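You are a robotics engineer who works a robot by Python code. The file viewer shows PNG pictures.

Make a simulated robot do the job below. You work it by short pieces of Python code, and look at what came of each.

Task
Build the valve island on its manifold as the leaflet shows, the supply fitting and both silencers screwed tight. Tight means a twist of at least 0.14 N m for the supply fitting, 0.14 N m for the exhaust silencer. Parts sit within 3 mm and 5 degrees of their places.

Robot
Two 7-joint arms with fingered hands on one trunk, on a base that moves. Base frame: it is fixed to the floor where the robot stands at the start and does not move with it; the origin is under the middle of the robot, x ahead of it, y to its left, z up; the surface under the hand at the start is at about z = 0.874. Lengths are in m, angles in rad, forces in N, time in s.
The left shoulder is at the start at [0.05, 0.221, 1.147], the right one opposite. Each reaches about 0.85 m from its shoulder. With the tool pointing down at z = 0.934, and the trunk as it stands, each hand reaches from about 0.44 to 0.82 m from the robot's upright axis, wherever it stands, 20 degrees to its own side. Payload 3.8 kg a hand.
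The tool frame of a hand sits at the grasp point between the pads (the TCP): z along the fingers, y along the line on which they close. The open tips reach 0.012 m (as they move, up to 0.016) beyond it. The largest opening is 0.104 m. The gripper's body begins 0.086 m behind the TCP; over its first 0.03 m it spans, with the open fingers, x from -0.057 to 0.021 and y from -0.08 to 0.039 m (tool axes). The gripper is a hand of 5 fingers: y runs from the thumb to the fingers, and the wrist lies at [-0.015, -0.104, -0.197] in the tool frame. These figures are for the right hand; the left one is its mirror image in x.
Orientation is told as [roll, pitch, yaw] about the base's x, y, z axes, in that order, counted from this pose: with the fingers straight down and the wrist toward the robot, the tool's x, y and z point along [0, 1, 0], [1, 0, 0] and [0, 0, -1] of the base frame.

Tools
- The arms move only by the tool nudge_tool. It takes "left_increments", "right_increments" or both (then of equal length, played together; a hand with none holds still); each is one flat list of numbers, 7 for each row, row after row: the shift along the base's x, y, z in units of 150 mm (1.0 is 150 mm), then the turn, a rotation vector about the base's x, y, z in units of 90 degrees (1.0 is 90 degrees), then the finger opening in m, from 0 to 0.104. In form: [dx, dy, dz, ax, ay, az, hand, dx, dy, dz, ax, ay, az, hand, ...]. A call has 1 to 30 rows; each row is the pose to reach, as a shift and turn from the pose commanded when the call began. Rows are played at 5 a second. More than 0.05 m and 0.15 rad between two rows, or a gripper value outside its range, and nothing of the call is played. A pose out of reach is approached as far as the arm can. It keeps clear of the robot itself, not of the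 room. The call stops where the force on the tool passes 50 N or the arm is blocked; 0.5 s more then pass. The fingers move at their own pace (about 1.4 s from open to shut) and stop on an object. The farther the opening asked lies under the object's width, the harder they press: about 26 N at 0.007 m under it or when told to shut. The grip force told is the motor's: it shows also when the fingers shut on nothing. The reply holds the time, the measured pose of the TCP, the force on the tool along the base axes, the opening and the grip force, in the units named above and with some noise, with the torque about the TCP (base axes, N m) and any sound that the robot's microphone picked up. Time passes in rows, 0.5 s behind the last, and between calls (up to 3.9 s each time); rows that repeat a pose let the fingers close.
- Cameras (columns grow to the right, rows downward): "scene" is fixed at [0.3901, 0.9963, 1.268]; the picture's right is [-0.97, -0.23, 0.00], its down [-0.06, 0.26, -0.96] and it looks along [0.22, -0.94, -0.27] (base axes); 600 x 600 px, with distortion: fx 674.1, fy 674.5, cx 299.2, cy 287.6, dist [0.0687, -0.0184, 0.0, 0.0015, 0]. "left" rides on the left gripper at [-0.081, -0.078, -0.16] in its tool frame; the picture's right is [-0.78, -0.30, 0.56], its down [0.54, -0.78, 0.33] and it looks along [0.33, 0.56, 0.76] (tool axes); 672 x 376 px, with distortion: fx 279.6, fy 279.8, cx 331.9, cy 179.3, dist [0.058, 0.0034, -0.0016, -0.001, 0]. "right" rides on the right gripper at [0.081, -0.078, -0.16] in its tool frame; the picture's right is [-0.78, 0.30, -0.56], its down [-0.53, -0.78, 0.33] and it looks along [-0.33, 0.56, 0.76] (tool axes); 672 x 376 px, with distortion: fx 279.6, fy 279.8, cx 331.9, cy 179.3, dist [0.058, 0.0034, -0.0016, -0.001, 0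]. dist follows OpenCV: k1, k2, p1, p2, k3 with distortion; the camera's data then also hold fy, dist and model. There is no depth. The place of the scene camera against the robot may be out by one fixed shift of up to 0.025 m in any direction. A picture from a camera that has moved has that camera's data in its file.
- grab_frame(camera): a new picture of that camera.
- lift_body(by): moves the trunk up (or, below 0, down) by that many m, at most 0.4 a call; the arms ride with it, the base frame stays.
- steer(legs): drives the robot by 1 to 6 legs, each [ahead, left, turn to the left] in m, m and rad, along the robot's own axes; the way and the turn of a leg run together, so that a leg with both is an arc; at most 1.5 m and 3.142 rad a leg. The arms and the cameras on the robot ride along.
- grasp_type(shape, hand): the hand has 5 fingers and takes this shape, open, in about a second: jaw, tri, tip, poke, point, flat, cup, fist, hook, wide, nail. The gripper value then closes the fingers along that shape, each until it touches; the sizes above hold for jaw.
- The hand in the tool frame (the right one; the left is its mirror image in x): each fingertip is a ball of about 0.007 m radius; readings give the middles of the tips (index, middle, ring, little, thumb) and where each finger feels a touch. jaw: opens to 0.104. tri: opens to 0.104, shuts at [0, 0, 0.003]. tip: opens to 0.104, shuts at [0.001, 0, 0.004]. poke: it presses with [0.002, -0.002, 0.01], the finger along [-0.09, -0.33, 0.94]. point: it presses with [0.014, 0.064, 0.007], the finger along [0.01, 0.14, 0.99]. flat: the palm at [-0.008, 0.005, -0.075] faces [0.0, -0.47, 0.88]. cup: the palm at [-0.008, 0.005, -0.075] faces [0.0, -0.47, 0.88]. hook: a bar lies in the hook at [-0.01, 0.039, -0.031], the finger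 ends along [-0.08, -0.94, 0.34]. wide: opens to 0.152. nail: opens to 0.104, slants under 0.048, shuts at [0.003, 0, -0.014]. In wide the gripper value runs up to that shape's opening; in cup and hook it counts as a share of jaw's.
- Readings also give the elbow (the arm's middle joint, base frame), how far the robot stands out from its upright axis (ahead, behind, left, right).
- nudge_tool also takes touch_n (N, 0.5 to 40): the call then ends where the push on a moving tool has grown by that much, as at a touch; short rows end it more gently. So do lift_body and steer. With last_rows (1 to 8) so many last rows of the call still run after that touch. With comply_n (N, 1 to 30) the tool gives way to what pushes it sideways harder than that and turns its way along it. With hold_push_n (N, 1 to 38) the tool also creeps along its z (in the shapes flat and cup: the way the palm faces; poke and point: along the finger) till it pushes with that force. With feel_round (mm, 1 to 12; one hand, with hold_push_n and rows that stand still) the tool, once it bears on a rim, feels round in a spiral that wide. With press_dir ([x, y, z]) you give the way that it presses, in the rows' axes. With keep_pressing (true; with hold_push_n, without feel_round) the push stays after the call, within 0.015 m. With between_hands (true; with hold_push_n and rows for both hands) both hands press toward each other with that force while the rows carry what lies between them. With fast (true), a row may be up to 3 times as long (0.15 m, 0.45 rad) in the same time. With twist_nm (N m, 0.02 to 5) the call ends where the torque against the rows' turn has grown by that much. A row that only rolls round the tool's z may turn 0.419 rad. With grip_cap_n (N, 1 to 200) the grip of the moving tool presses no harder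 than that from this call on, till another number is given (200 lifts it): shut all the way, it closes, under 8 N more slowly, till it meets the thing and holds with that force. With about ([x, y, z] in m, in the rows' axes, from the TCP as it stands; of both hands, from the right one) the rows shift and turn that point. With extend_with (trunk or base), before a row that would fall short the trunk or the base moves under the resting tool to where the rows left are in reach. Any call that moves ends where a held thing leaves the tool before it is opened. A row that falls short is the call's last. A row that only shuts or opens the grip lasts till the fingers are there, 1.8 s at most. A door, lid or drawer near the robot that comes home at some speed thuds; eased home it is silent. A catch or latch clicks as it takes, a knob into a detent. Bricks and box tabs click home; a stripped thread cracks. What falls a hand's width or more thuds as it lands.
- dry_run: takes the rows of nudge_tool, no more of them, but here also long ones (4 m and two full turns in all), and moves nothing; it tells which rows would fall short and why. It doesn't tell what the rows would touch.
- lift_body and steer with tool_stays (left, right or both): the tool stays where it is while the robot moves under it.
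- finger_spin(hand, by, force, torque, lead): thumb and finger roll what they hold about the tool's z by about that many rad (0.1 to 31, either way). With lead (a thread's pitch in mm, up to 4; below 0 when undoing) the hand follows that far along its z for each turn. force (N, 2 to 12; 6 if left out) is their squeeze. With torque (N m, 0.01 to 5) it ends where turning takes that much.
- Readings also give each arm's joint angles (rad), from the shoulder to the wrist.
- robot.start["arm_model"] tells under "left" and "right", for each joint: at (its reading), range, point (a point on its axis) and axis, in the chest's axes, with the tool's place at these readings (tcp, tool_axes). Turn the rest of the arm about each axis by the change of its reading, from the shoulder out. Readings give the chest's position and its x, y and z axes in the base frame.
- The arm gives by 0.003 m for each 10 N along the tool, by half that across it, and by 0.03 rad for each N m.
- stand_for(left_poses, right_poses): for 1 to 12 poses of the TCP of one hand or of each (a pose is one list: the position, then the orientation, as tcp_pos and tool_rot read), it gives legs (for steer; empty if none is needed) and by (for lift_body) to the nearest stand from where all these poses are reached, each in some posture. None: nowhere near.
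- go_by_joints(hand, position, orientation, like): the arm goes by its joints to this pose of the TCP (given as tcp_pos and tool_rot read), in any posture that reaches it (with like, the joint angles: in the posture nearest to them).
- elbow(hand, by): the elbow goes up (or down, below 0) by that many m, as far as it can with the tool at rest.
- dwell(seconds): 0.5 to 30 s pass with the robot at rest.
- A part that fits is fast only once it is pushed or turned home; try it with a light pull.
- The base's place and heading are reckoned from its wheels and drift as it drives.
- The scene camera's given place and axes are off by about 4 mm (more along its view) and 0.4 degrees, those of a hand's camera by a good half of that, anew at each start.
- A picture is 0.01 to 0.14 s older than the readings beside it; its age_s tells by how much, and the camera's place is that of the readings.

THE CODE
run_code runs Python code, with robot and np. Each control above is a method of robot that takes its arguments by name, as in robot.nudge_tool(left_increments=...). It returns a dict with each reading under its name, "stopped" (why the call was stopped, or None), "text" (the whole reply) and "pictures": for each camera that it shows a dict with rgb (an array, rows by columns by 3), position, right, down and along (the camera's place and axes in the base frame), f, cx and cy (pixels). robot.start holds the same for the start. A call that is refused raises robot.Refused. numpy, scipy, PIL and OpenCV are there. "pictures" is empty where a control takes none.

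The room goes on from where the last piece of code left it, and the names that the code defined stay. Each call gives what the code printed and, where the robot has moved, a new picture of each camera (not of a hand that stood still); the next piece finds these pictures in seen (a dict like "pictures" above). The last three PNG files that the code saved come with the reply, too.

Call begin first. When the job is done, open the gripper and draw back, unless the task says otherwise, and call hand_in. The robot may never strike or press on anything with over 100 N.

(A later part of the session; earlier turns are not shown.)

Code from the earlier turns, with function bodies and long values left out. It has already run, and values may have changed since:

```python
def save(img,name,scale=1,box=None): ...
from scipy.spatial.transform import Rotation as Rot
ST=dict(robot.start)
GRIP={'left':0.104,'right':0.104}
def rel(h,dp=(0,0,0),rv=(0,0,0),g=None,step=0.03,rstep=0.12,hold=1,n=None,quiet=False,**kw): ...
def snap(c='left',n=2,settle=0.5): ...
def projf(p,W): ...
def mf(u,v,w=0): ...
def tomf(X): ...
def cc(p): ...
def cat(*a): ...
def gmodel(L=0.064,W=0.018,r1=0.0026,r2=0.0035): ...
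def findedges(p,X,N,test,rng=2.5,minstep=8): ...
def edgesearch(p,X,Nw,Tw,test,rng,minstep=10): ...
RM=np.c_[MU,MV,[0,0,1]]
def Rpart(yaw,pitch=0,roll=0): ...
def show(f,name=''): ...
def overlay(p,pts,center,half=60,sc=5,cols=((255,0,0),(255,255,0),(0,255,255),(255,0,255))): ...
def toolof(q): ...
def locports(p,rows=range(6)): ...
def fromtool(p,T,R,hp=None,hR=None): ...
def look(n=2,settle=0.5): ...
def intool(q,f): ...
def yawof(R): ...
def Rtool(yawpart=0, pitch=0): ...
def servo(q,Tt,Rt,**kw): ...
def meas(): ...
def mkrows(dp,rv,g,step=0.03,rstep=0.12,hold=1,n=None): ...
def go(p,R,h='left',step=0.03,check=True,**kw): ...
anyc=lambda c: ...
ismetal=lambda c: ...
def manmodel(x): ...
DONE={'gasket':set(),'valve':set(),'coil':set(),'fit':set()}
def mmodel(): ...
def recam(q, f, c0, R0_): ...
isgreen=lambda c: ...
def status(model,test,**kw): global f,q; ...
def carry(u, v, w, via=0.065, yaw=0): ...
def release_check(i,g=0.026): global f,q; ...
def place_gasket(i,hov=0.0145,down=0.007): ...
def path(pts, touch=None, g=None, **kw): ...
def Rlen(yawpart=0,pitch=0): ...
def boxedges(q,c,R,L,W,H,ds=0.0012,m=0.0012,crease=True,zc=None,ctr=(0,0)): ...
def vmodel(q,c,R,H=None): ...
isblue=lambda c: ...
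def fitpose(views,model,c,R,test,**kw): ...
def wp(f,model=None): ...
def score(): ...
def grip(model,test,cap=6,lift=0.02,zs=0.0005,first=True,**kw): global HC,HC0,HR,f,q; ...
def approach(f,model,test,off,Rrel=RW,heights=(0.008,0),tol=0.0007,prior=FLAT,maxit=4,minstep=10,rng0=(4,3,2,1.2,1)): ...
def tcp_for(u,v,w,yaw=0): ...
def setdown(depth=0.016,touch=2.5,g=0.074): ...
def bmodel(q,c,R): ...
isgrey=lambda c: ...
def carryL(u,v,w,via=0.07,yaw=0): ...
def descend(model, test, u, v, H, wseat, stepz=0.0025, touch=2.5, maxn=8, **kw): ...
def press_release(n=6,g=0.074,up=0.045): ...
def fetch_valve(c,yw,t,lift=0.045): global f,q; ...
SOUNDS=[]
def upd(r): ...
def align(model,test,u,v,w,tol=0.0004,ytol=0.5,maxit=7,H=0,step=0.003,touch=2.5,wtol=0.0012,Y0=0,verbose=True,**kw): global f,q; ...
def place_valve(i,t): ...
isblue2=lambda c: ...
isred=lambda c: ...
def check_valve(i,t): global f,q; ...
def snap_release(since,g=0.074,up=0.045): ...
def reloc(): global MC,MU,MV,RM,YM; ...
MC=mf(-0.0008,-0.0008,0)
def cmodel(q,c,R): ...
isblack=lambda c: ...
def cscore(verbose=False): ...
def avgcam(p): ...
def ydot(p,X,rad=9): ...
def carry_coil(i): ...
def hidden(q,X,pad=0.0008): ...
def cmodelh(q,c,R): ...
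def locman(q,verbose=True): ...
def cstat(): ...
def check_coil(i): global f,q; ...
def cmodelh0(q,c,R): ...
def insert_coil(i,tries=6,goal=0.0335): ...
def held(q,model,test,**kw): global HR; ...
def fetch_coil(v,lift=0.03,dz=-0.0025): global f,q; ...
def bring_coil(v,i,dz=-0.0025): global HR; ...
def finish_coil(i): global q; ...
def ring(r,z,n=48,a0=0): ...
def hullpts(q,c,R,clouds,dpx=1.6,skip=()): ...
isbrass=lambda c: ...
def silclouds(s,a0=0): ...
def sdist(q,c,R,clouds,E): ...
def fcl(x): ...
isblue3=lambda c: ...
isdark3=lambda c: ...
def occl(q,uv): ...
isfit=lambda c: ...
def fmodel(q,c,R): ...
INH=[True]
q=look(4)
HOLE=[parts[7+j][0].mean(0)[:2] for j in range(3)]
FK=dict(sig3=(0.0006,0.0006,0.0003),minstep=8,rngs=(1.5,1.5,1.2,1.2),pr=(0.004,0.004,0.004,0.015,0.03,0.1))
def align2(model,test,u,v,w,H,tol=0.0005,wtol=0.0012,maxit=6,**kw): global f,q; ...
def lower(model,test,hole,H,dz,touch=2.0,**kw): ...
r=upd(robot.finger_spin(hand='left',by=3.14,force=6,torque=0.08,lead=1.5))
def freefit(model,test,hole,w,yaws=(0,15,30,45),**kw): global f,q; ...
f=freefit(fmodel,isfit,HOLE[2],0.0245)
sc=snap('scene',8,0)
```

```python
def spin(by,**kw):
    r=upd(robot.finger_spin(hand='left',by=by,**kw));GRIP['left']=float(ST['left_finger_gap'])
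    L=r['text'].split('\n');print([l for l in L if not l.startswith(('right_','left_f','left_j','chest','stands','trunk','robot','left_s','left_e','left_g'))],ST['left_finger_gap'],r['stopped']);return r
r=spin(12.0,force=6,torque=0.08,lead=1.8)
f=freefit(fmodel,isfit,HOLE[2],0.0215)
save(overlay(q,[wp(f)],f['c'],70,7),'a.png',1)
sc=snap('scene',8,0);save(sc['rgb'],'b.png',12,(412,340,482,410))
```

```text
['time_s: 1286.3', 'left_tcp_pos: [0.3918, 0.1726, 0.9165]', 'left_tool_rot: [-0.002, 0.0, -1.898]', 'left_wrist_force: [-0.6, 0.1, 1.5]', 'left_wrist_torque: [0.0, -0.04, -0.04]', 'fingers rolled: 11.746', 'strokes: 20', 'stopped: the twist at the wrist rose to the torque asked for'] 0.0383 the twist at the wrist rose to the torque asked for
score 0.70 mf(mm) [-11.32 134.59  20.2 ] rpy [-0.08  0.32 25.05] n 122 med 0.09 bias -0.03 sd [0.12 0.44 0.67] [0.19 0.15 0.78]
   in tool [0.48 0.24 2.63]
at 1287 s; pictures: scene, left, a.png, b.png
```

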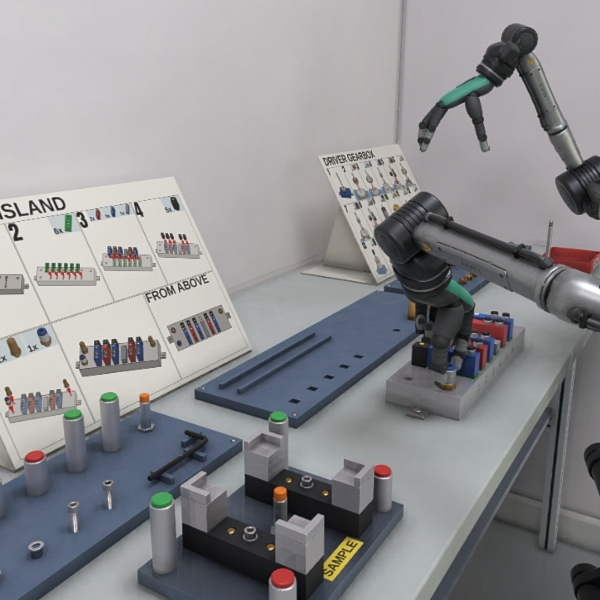

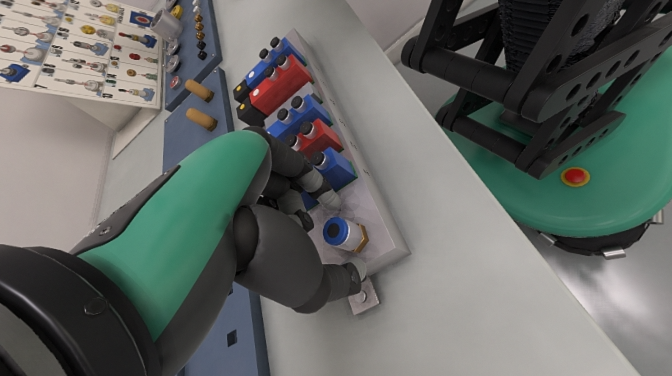

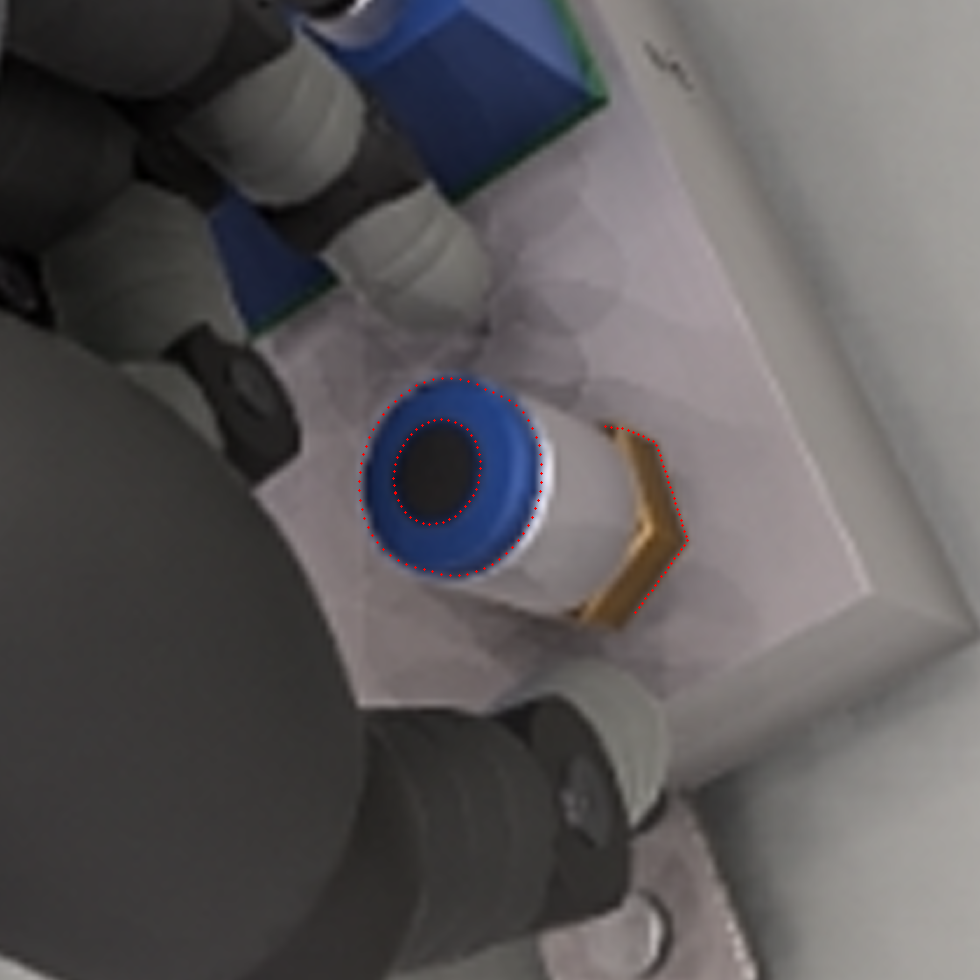

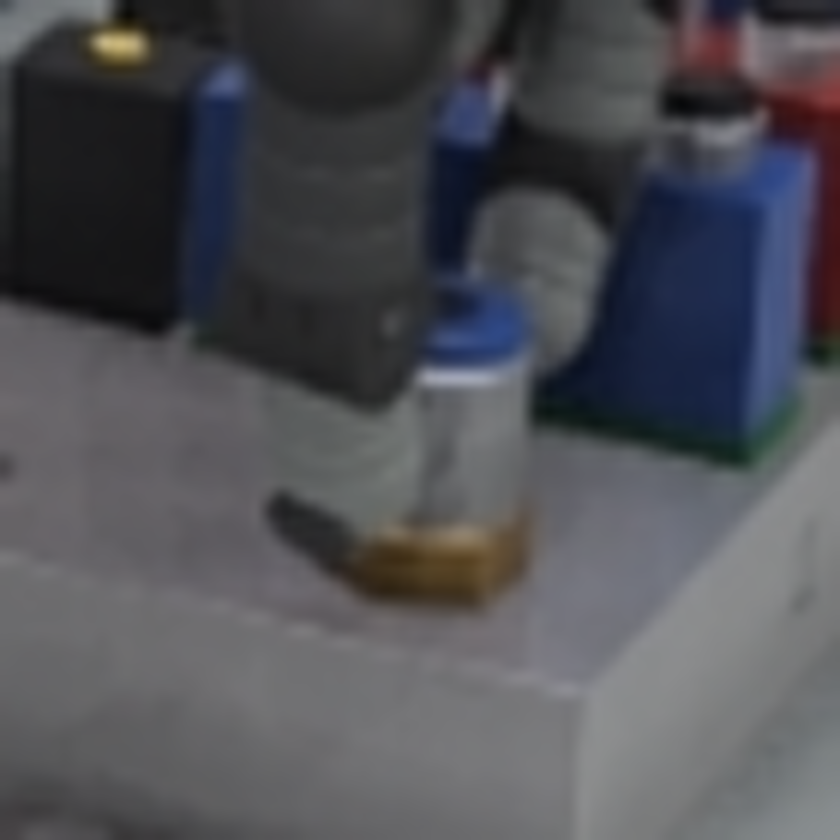

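```python
def tq(n=6):
    A=[];F=[]
    for i in range(n):
        upd(robot.dwell(seconds=0.5));A.append(ST['left_wrist_torque']);F.append(ST['left_mean force'])
    return np.mean(A,0),np.mean(F,0)
print(ST.get('left_touch'))
rel('left',g=0.026,hold=2,quiet=True)
T0,F0=tq(10);print('zero',T0.round(3),F0.round(2),ST.get('left_touch'))
rel('left',g=0.0,hold=3,grip_cap_n=20);T1,F1=tq(6);print('gripped',T1.round(3),F1.round(2),ST.get('left_touch'))
q=look();y0=np.degrees(ST['left_tool_rot'][2])
def hexyaw(model,test):
    global q,f
    q=locman(look(),False);f=fitpose(q,model,f['c'],f['R'],test,prior=(0.0005,0.0005,0.0005,0.003,0.003,0.2),minstep=8,rngs=(1.5,1.2,1.2));return yawof(f['R'])
print('hex',hexyaw(fmodel,isfit))
for k in range(5):
    r=rel('left',(0,0,0),(0,0,-0.05),n=3,hold=1,quiet=True,twist_nm=0.15)
    T1,F1=tq(4);print(k,'wrist %.1f'%(np.degrees(ST['left_tool_rot'][2])-y0),'T',(T1-T0).round(3),'F',F1.round(1),'hex %.1f'%hexyaw(fmodel,isfit),ST['left_finger_gap'],ST['left_gripper_force'],ST.get('left_touch'))
    if (T1-T0)[2]>0.19: break
save(overlay(q,[wp(f)],f['c'],70,7),'a.png',1)
```

```text
None
zero [ 0.003  0.001 -0.002] [ 0.13 -0.04 -0.04] None
left t 1295.3 pos [0.3914 0.1721 0.9165] rot [  -0.11    0.   -108.8 ] F [-0.5, -1.9, 0.0] T [-0.04, 0.02, -0.06] gap 0.014 gf 13.2 stop None
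gripped [-0.042  0.027 -0.013] [-2.3  -1.04  0.06] [[-0.0038, 0.0066, 0.004], None, None, None, [-0.0013, -0.0088, 0.0024]]
hex 35.338990442334854
0 wrist -3.0 T [ 0.002  0.052 -0.013] F [-15.6   4.6  -0.1] hex 43.2 0.0091 20.5 [[0.0002, 0.0047, 0.0027], None, None, None, [0.0012, -0.0069, 0.0026]]
1 wrist -5.8 T [-0.028  0.052  0.017] F [-15.5   4.1   0.1] hex 29.5 0.0087 20.1 [[0.0006, 0.0053, 0.0028], None, None, None, [-0.0004, -0.0075, 0.0014]]
2 wrist -8.9 T [-0.018  0.036  0.01 ] F [-16.6   4.5   0. ] hex 21.3 0.0082 19.8 [[-0.0002, 0.0049, 0.003], None, None, None, [-0.0022, -0.0071, 0.0019]]
3 wrist -11.5 T [-0.063  0.062  0.007] F [-13.3   2.7   0.1] hex 8.6 0.0086 19.8 [[0.0013, 0.005, 0.0033], None, None, None, [-0.003, -0.0063, 0.0007]]
4 wrist -14.6 T [-0.05   0.024 -0.038] F [-17.4  -0.7   0. ] hex -1.6 0.0083 19.8 [[-0.0001, 0.0038, 0.0034], None, None, None, [-0.0029, -0.0019, -0.0016]]
at 1317 s; pictures: scene, left, a.png
```

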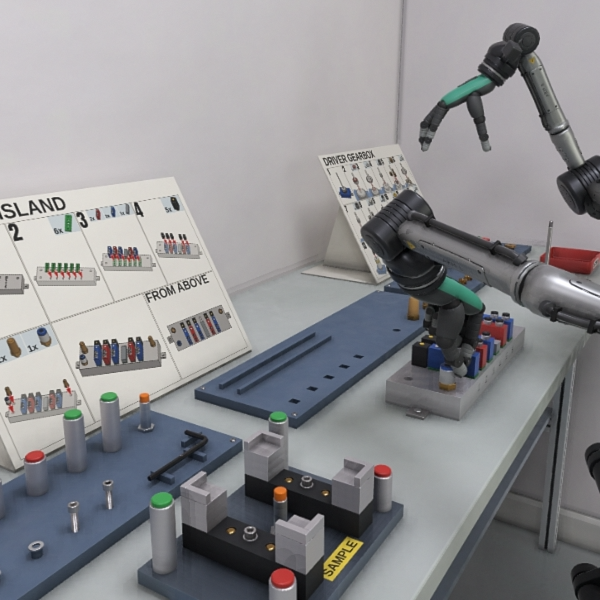

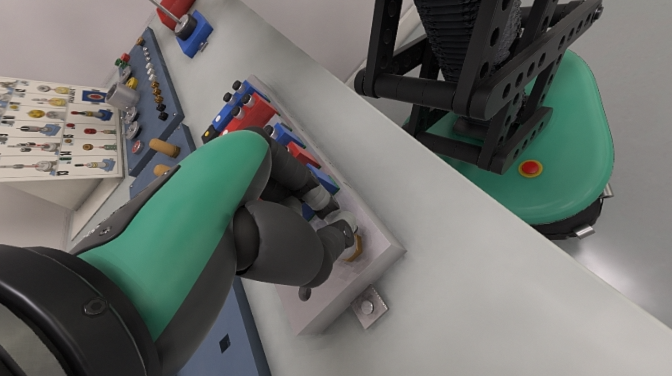

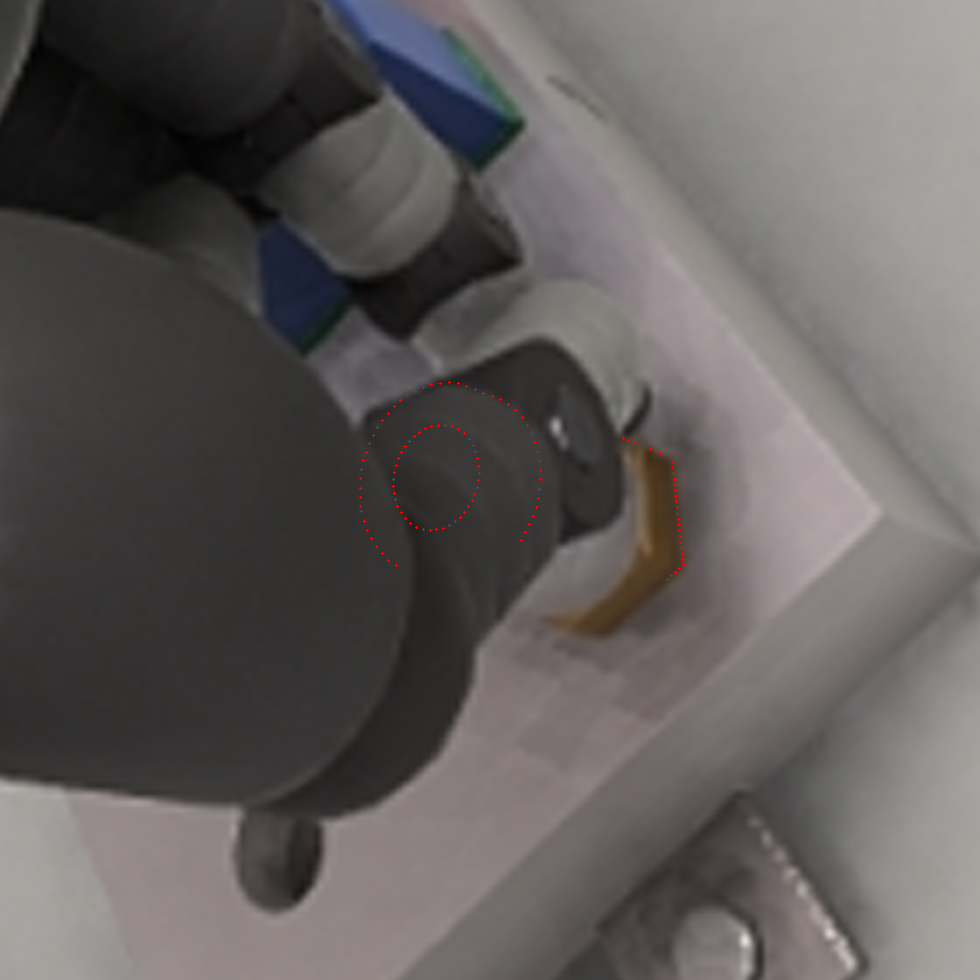

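```python
rel('left',g=0.03,hold=4,grip_cap_n=10);print(ST.get('left_touch'),ST['left_fingertips'])
rel('left',(0,0,0),(0,0,0.25),quiet=False,touch_n=4)
f=freefit(fmodel,isfit,HOLE[2],0.0205)
save(overlay(q,[wp(f)],f['c'],70,7),'a.png',1)
sc=snap('scene',8,0);save(sc['rgb'],'b.png',12,(412,340,482,410))
```

```text
left t 1320.2 pos [0.3826 0.1704 0.9151] rot [  -0.57   -0.34 -123.82] F [-0.3, -0.6, 0.5] T [0.0, 0.0, -0.02] gap 0.0274 gf 0.0 stop None
None [[0.0, 0.0225, 0.0042], [0.0089, -0.0038, -0.0476], [0.025, -0.0069, -0.0552], [0.0356, -0.008, -0.0615], [0.0001, -0.0232, 0.0029]]
left t 1321.9 pos [0.3928 0.1709 0.9167] rot [   0.11   -0.06 -109.03] F [1.1, 0.6, 0.1] T [0.0, 0.02, 0.0] gap 0.0274 gf 0.0 stop None
score 0.71 mf(mm) [-11.2  134.69  20.44] rpy [ -0.3    0.14 -10.82] n 119 med 0.08 bias 0.00 sd [0.32 0.33 0.68] [0.16 0.16 0.66]
   in tool [-0.64 -0.24  3.06]
at 1322 s; pictures: scene, left, a.png, b.png
```

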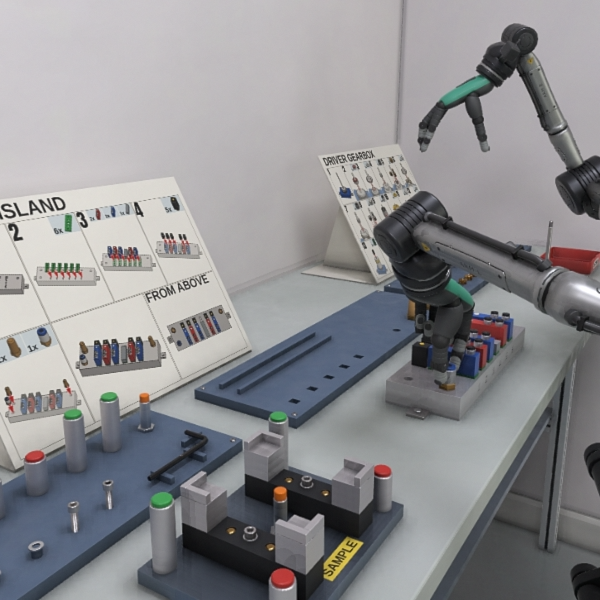

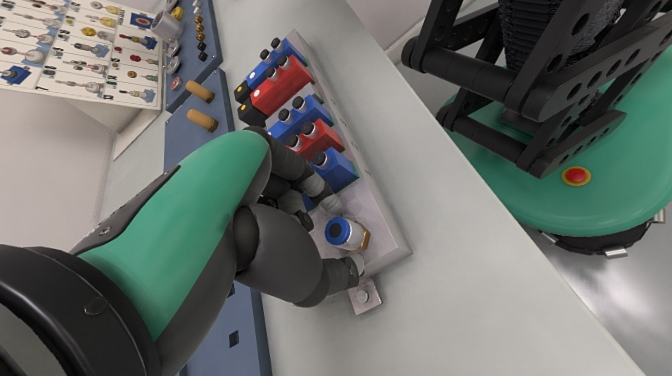

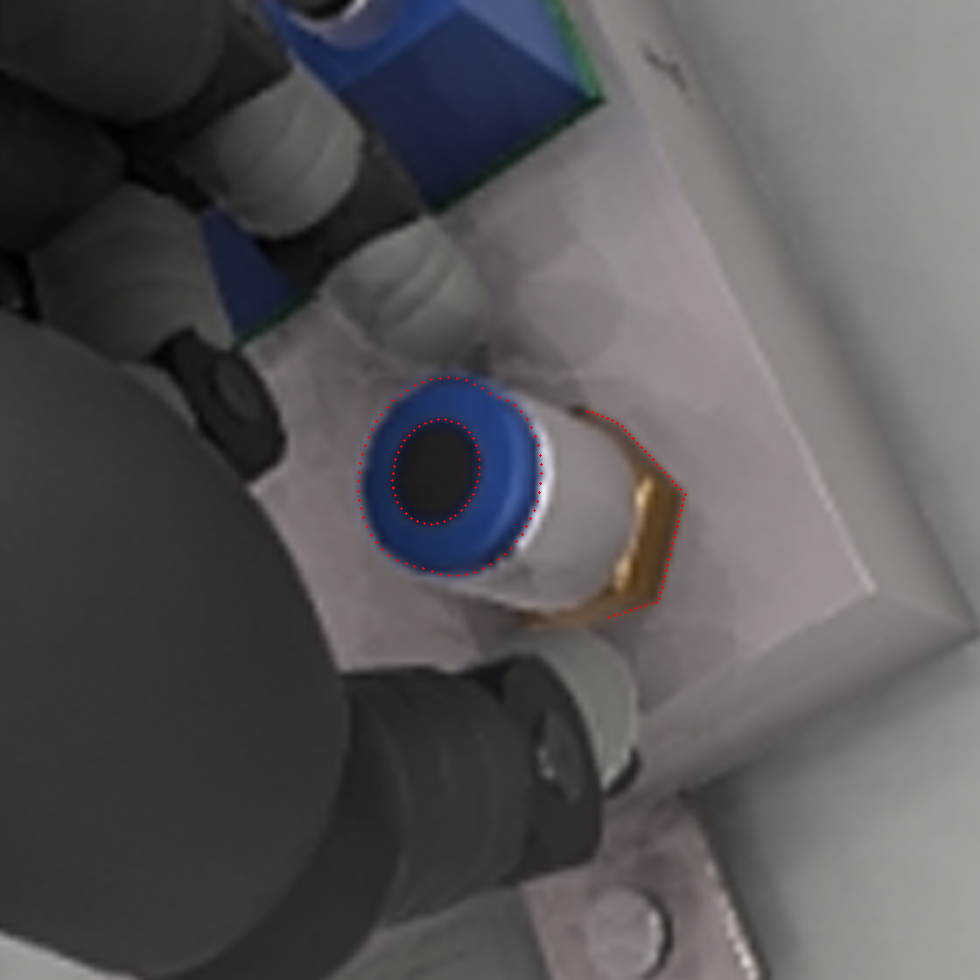

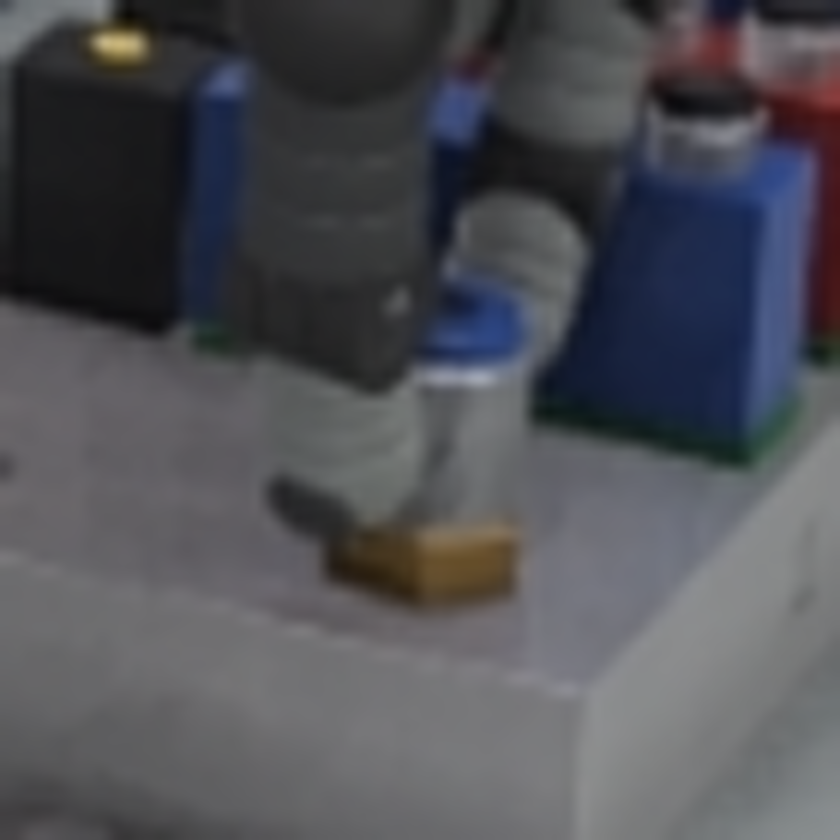

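```python
r=spin(3.0,force=10,torque=0.13,lead=1.0)
f=freefit(fmodel,isfit,HOLE[2],0.0205)
save(overlay(q,[wp(f)],f['c'],70,7),'a.png',1)
sc=snap('scene',8,0);save(sc['rgb'],'b.png',12,(412,340,482,410))
```

```text
['time_s: 1393.3', 'left_tcp_pos: [0.3734, 0.1759, 0.9187]', 'left_tool_rot: [-0.006, -0.003, -1.522]', 'left_wrist_force: [0.4, 0.1, -0.3]', 'left_wrist_torque: [-0.01, -0.03, 0.0]', 'fingers rolled: 2.932', 'strokes: 11', 'stopped: it turns too hard, or the strokes slip, at about 0.04 N m'] 0.036 it turns too hard, or the strokes slip, at about 0.04 N m
score 0.44 mf(mm) [-11.41 134.45  19.88] rpy [-0.16  0.19 22.88] n 63 med 0.14 bias -0.06 sd [0.34 0.42 0.69] [0.22 0.19 1.34]
   in tool [18.93  5.49  5.16]
at 1394 s; pictures: scene, left, a.png, b.png
```

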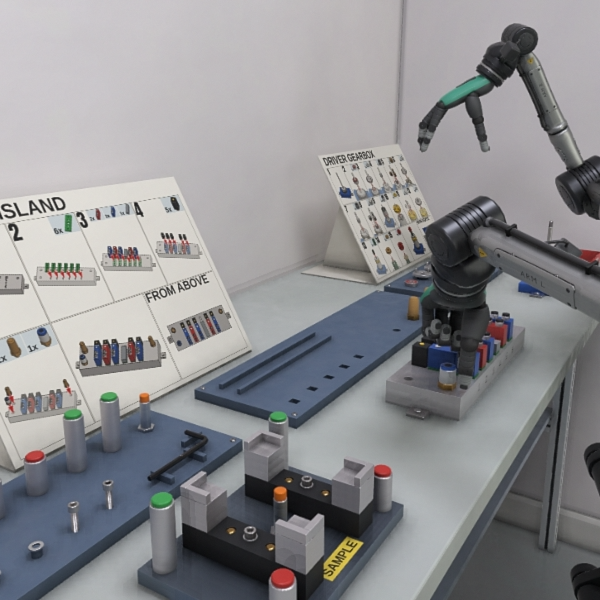

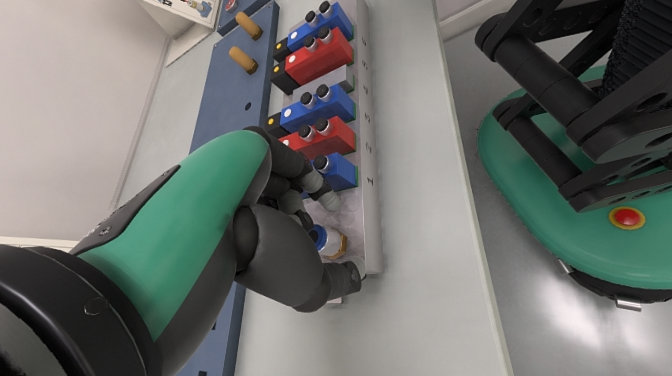

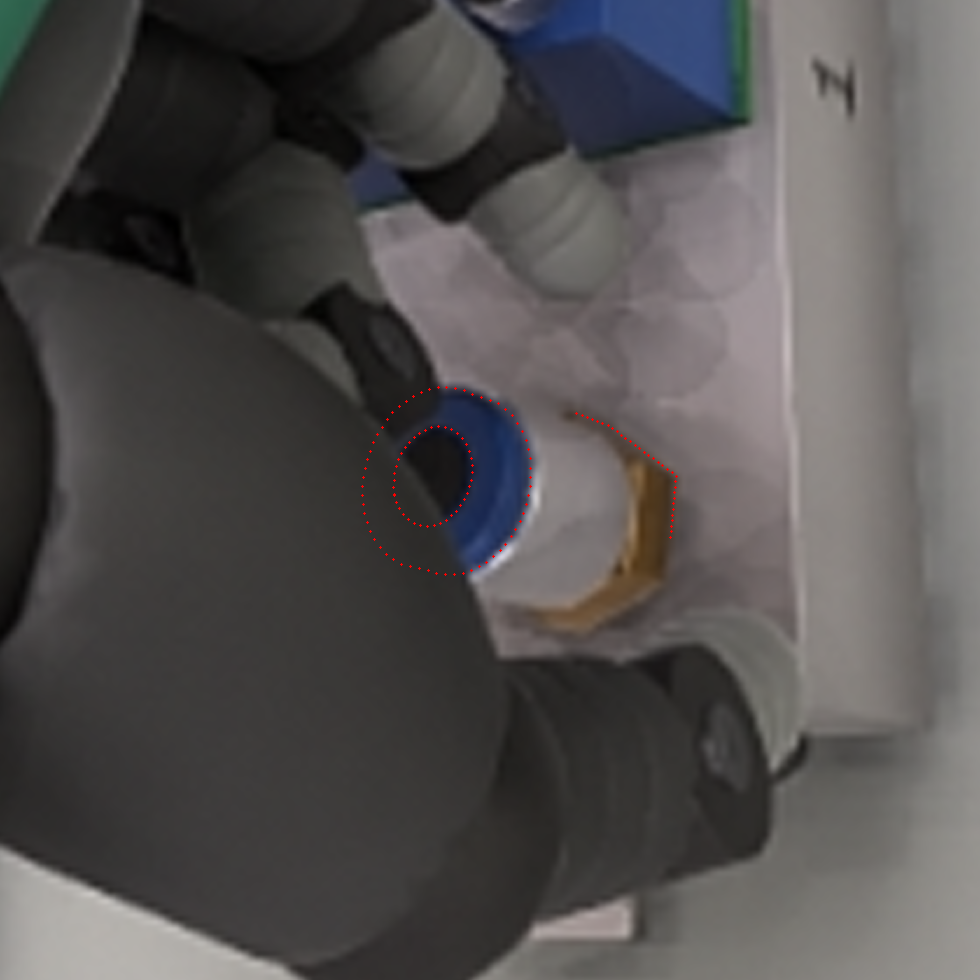

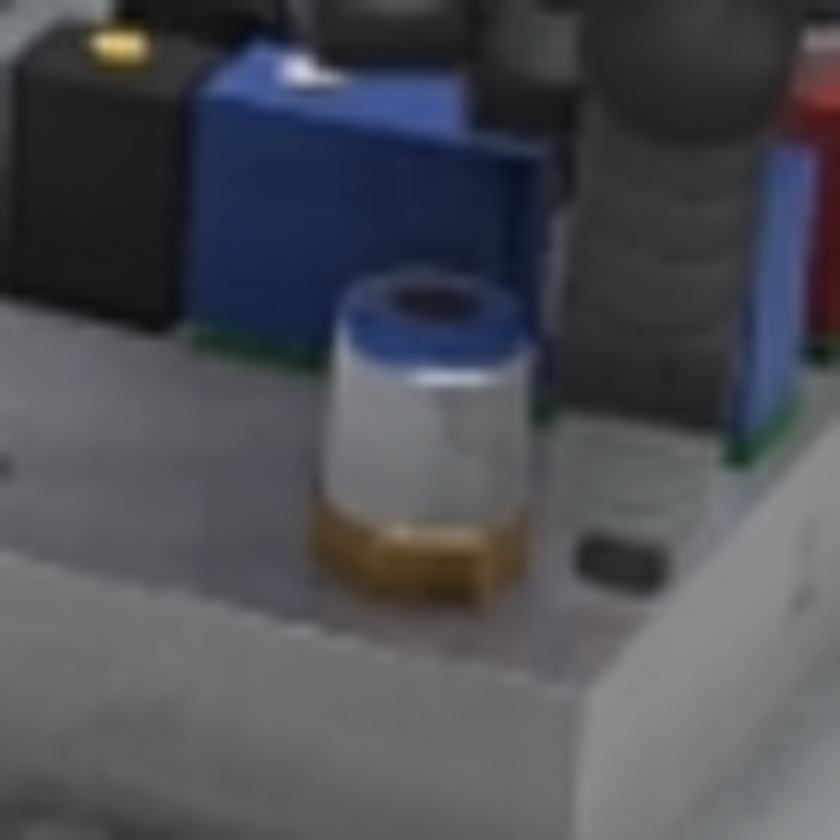

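```python
rel('left',(0,0,0.055),step=0.008,touch_n=4)
go(mf(HOLE[2][0],HOLE[2][1],0.08),Rtool(0),step=0.01)
upd(robot.grasp_type(shape='tri',hand='left'));print(ST['left_fingertips'],ST['left_finger_gap'])
for g in(0.034,0.026,0.016):
    rel('left',g=g,hold=3,quiet=True);print(g,ST['left_fingertips'],ST['left_finger_gap'])
rel('left',g=0.028,hold=3,quiet=True)
INH[0]=False
f=freefit(fmodel,isfit,HOLE[2],0.0205)
save(overlay(q,[wp(f)],f['c'],100,5),'a.png',1)
sc=snap('scene',8,0);save(sc['rgb'],'b.png',6,(380,270,520,410))
```

```text
left t 1396.6 pos [0.3727 0.1761 0.974 ] rot [ -0.23  -0.29 -87.32] F [-0.7, 0.2, -0.3] T [0.0, 0.02, 0.05] gap 0.036 gf 0.0 stop None
[[-0.0079, 0.0542, 0.004], [0.0089, 0.0534, 0.0044], [0.025, -0.0069, -0.0552], [0.0356, -0.008, -0.0615], [0.0006, -0.0581, 0.0015]] 0.0949
0.034 [[-0.0085, 0.0242, 0.0041], [0.0094, 0.0231, 0.0041], [0.025, -0.0069, -0.0552], [0.0356, -0.008, -0.0615], [-0.0005, -0.025, 0.0028]] 0.0348
0.026 [[-0.0087, 0.0208, 0.0045], [0.0094, 0.0202, 0.0039], [0.025, -0.0069, -0.0552], [0.0356, -0.008, -0.0615], [0.0, -0.021, 0.003]] 0.0276
0.016 [[-0.0088, 0.0153, 0.0042], [0.0092, 0.0155, 0.004], [0.025, -0.0069, -0.0552], [0.0368, -0.0083, -0.0619], [-0.0003, -0.0154, 0.0038]] 0.015
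score 0.83 mf(mm) [-11.19 134.92  21.36] rpy [ 0.17  0.06 22.83] n 133 med 0.12 bias -0.01 sd [0.24 0.4  0.95] [0.18 0.17 0.82]
   in tool [-2.09  1.69 59.66]
at 1407 s; pictures: scene, left, a.png, b.png
```

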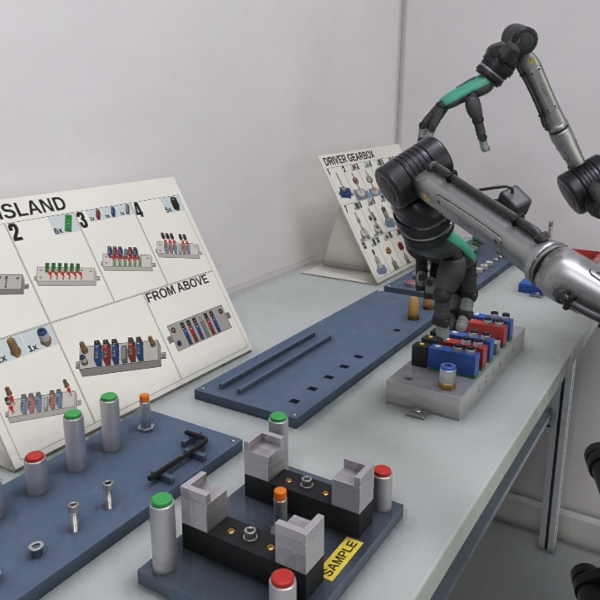

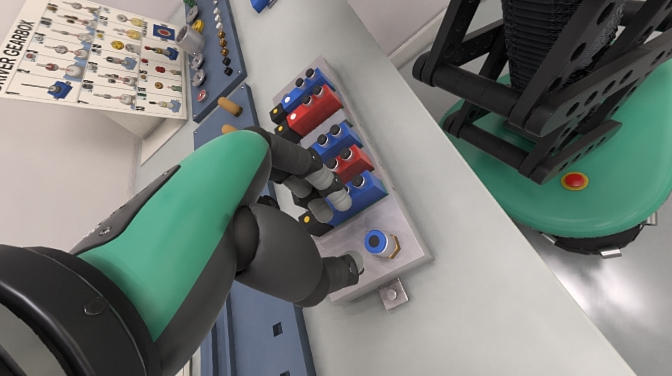

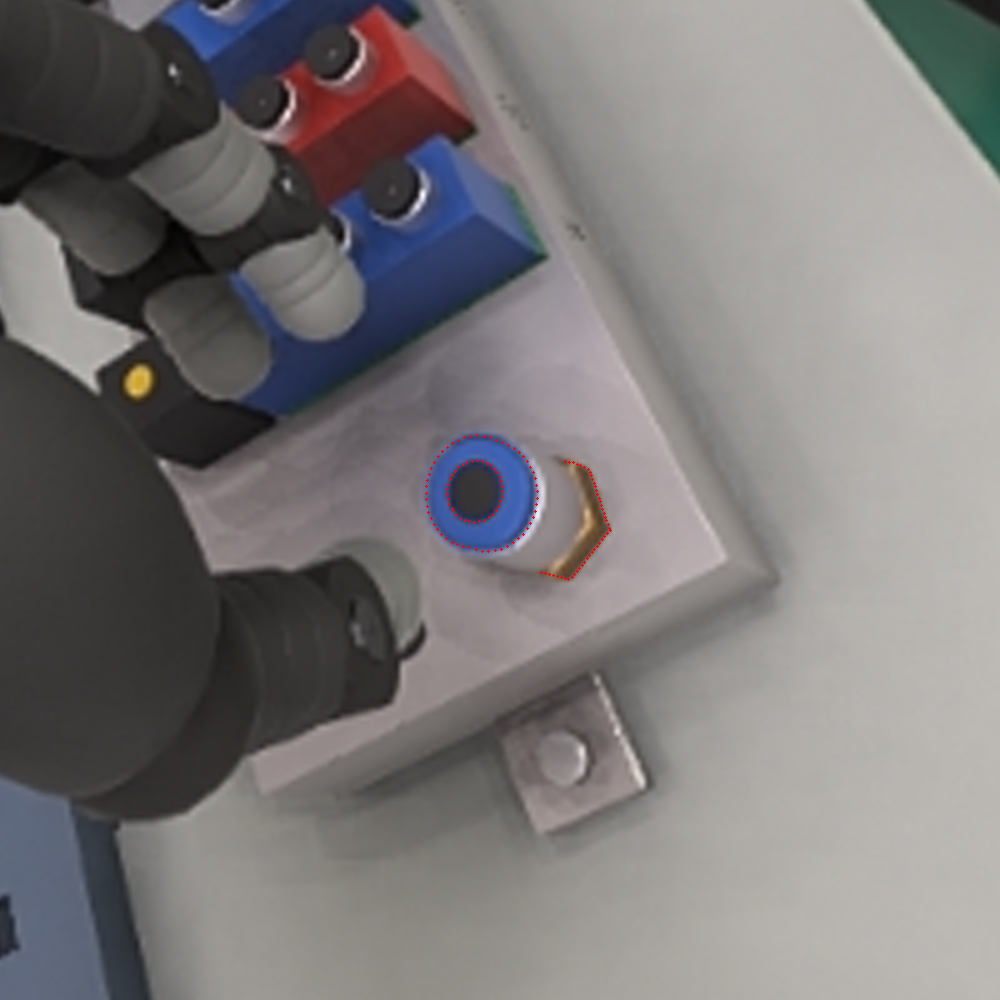

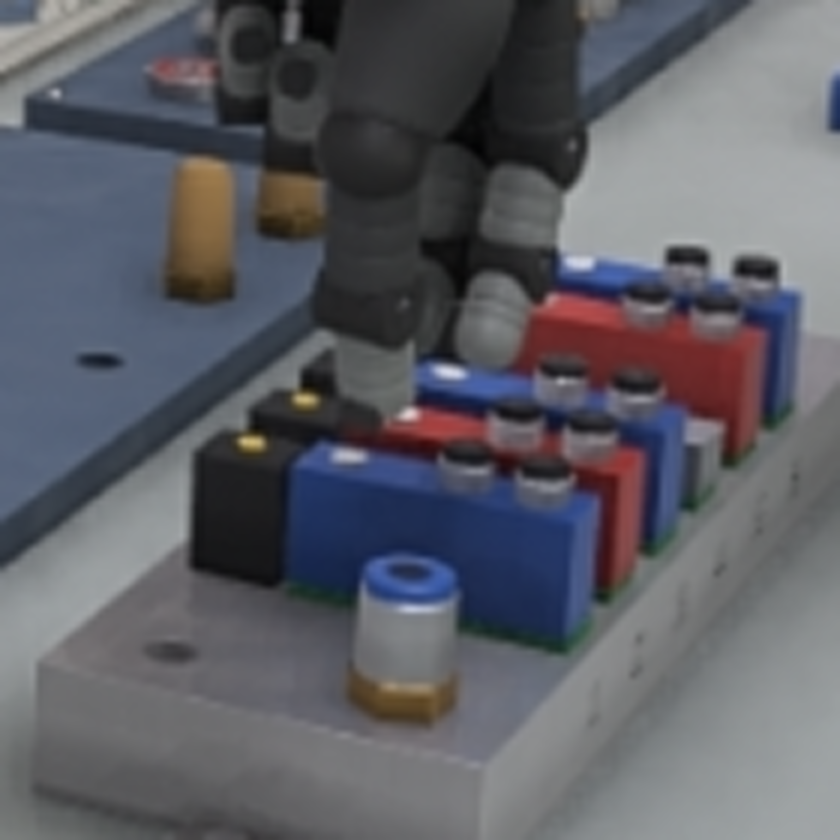

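```python
DONE['fit'].add(2)
def around(model,test,hole,worg,yaw=0,off=(0.0003,0.002,0.0035),hs=(0.022,0),tol=0.0007):
    global q,f
    Rt=Rtool(yaw)
    for h in hs:
        for it in range(5):
            q=locman(look(),False)
            f=fitpose(q,model,mf(hole[0],hole[1],worg),Rpart(yawof(f['R'])),test,prior=(0.0006,0.0006,0.0004,0.003,0.003,0.1),minstep=8,rngs=(2,1.5,1.2))
            Tt=f['c']-Rt@np.array(off)+[0,0,h];T,R=toolof(q);e=np.abs(Tt-T);er=np.linalg.norm(Rot.from_matrix(Rt@R.T).as_rotvec())
            if e.max()<(tol if h==0 else 0.0012) and er<0.02: break
            r=servo(q,Tt,Rt,step=0.004,touch_n=2.5,quiet=True)
            if r['stopped']: print('touch',ST.get('left_touch'));return False
    print('  part in tool',(intool(q,f)[0]*1000).round(2),'hex %.1f'%yawof(f['R']),'n',f['n']);return True
INH[0]=True
ok=around(fmodel,isfit,HOLE[2],0.0205,yaw=5)
if ok:
    T0,F0=tq(10);print('zero',T0.round(3),F0.round(2),ST.get('left_touch'))
    rel('left',g=0.0,hold=3,grip_cap_n=14);T1,F1=tq(6);print('gripped',T1.round(3),F1.round(2),ST.get('left_touch'),ST['left_fingertips'],ST['left_gripper_force'])
    print('hex',hexyaw(fmodel,isfit),intool(q,f)[0])
save(overlay(q,[wp(f)],f['c'],70,7),'a.png',1)
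```

```text
servo d(mm) [ -2.03   0.77 -34.72] rot [-0.66  0.3   4.82]
  servo d(mm) [  1.1   -0.8  -20.95] rot [ 0.53 -0.24  0.08]
  servo d(mm) [-0.98  0.95 -0.72] rot [0.3  0.13 0.16]
  part in tool [0.96 2.45 3.63] hex 22.8 n 113
zero [-0.01  -0.007  0.005] [ 0.06  0.04 -0.14] None
left t 1421.2 pos [0.3924 0.1732 0.9166] rot [  -0.11    0.23 -103.88] F [-0.1, -1.7, -0.4] T [-0.03, -0.01, -0.04] gap 0.0114 gf 9.8 stop None
gripped [-0.043  0.008 -0.03 ] [-0.82 -1.01  0.03] [[-0.0057, 0.0084, 0.0042], [0.0064, 0.0103, 0.0051], None, None, [-0.0001, -0.0079, 0.0032]] [[-0.0094, 0.0133, 0.0041], [0.0084, 0.0142, 0.0054], [0.0246, -0.0047, -0.066], [0.0372, -0.0046, -0.071], [-0.0001, -0.0138, 0.003]] 9.6
hex 22.66572936389557 [0.0012 0.0022 0.0036]
at 1425 s; pictures: scene, left, a.png
```

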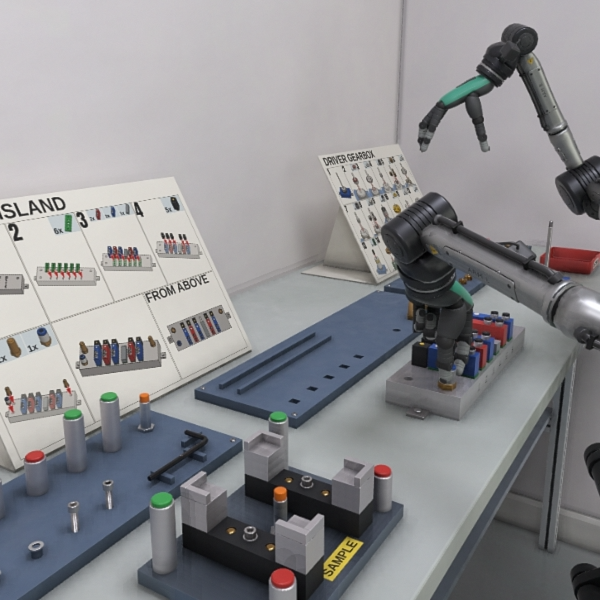

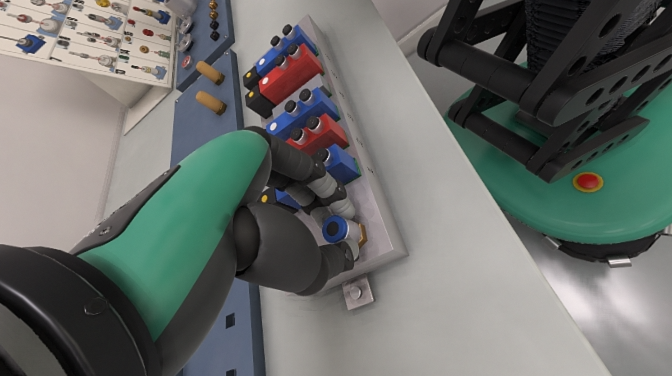

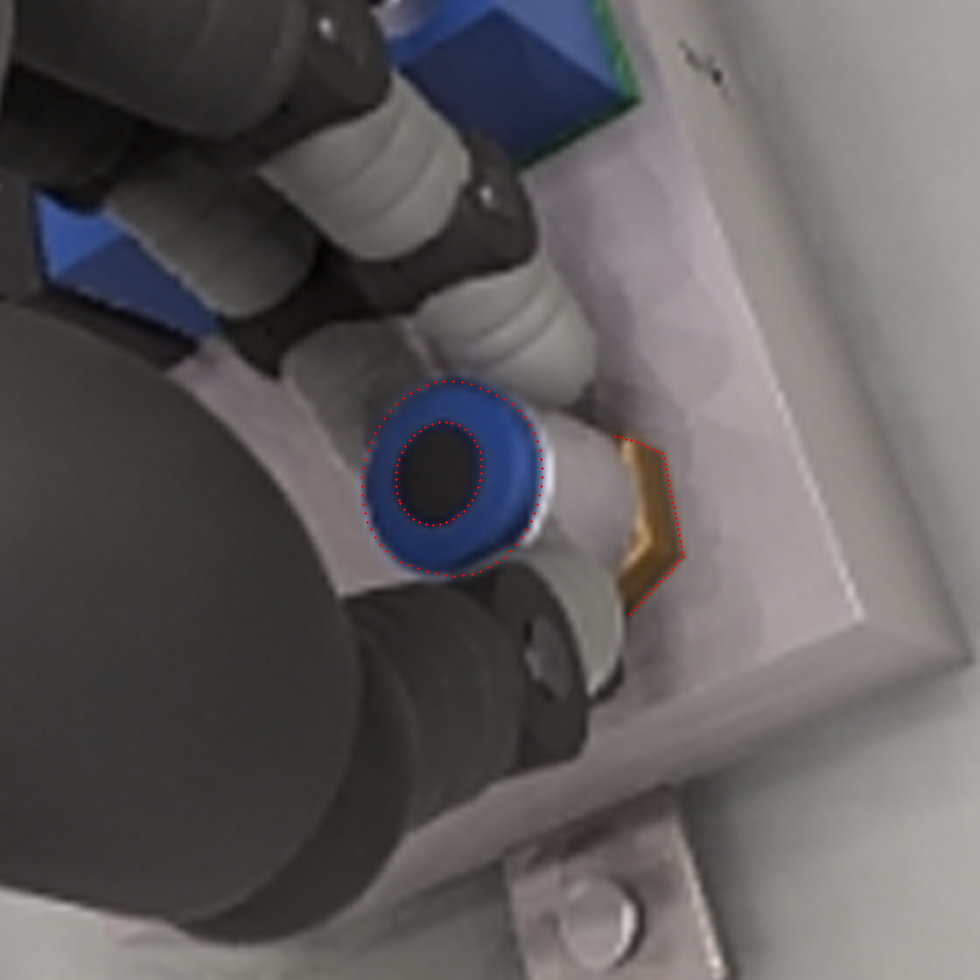

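```python
def twist(model,test,goal=0.19,steps=8,da=0.06,fmax=8):
    global q,f
    out=[]
    for k in range(steps):
        T,R=toolof(q);ab=f['c']-T;ab[2]=0
        r=rel('left',(0,0,0),(0,0,-da),n=3,hold=1,quiet=True,about=[float(a) for a in ab])
        T1,F1=tq(4);hy=hexyaw(model,test);T,R=toolof(q);tz=(T1-T0)[2]-np.cross(f['c']-T,F1-F0)[2];out.append(tz)
        print(k,'wrist %.1f'%(np.degrees(ST['left_tool_rot'][2])+108.755),'twist %.3f'%tz,'T',(T1-T0).round(3),'F',F1.round(1),'hex %.1f'%hy,'n',f['n'],(intool(q,f)[0]*1000).round(1),ST['left_finger_gap'],ST['left_gripper_force'])
        if tz>goal or np.linalg.norm(F1)>fmax: break
    return out
twist(fmodel,isfit,steps=5)
print(ST.get('left_touch'))
save(overlay(q,[wp(f)],f['c'],70,7),'a.png',1)
```

```text
0 wrist 1.8 twist 0.019 T [-0.007  0.014  0.018] F [-0.8  0.4  0.9] hex 22.8 n 114 [1.  1.7 3.2] 0.0115 9.5
1 wrist -1.5 twist 0.069 T [-0.018  0.004  0.068] F [-1.1  2.3  0.6] hex 22.7 n 117 [0.4 1.  2.6] 0.0108 13.9
2 wrist -4.8 twist 0.141 T [-0.015 -0.003  0.14 ] F [-0.3 -0.4  0.3] hex 21.5 n 115 [0.5 1.8 3.2] 0.0105 14.4
3 wrist -8.2 twist 0.168 T [-0.04  -0.008  0.165] F [-1.6 -0.3 -2.5] hex 19.1 n 118 [0.4 1.8 3.3] 0.0106 14.2
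4 wrist -11.4 twist 0.187 T [-0.04   0.012  0.185] F [-1.4 -0.2 -0.6] hex 16.9 n 113 [0.1 1.7 3. ] 0.0108 13.5
[[-0.006, 0.0092, 0.0035], [0.0049, 0.0096, 0.0052], None, None, [0.0008, -0.0081, 0.0034]]
at 1443 s; pictures: scene, left, a.png
```

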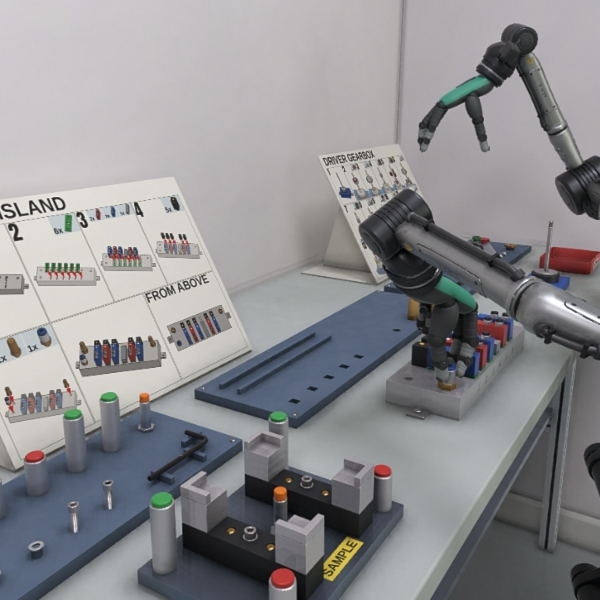

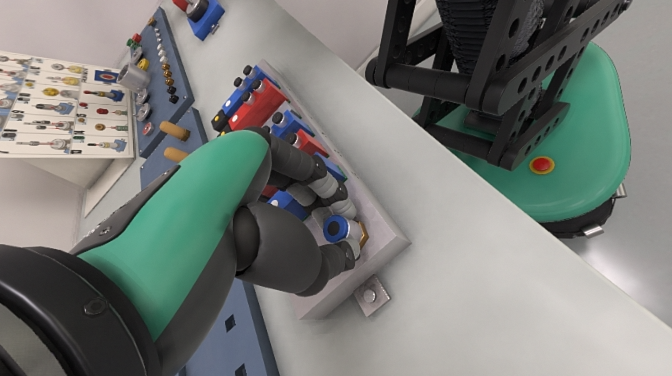

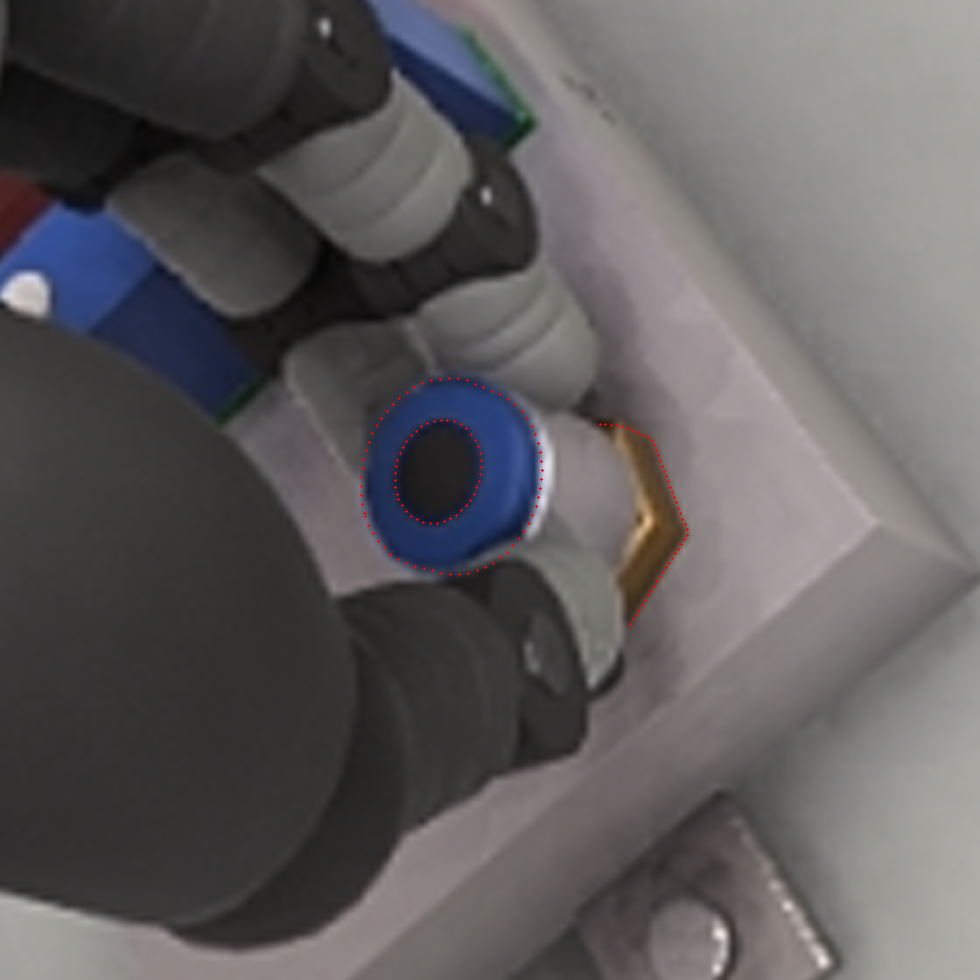

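```python
twist(fmodel,isfit,goal=0.205,steps=2)
T1,F1=tq(8);print('held twist',(T1-T0).round(3))
rel('left',g=0.028,hold=4);print(ST.get('left_touch'))
print('hex',hexyaw(fmodel,isfit))
rel('left',(0,0,0.05),step=0.008,touch_n=4,quiet=True)
INH[0]=False;f=freefit(fmodel,isfit,HOLE[2],0.0205)
save(overlay(q,[wp(f)],f['c'],100,5),'a.png',1);print(SOUNDS[-3:])
```

```text
0 wrist -15.1 twist 0.211 T [-0.042 -0.003  0.212] F [ 1.1 -0.2 -0.1] hex 14.5 n 117 [0.4 1.6 3.3] 0.011 14.3
held twist [-0.045 -0.007  0.21 ]
left t 1452.5 pos [0.3904 0.174  0.9178] rot [  -0.29    0.34 -124.16] F [0.6, 0.4, -0.2] T [0.02, 0.0, 0.0] gap 0.0281 gf 0.3 stop None
None
hex 14.10817399198792
score 0.84 mf(mm) [-11.39 135.26  21.73] rpy [ 0.12  0.18 13.8 ] n 138 med 0.10 bias 0.02 sd [0.24 0.41 0.92] [0.19 0.17 0.78]
   in tool [ 0.51  2.03 53.  ]
[(1032.5, 'heard: snap'), (1095.2, 'heard: snap'), (1154.2, 'heard: snap')]
at 1456 s; pictures: scene, left, a.png
```

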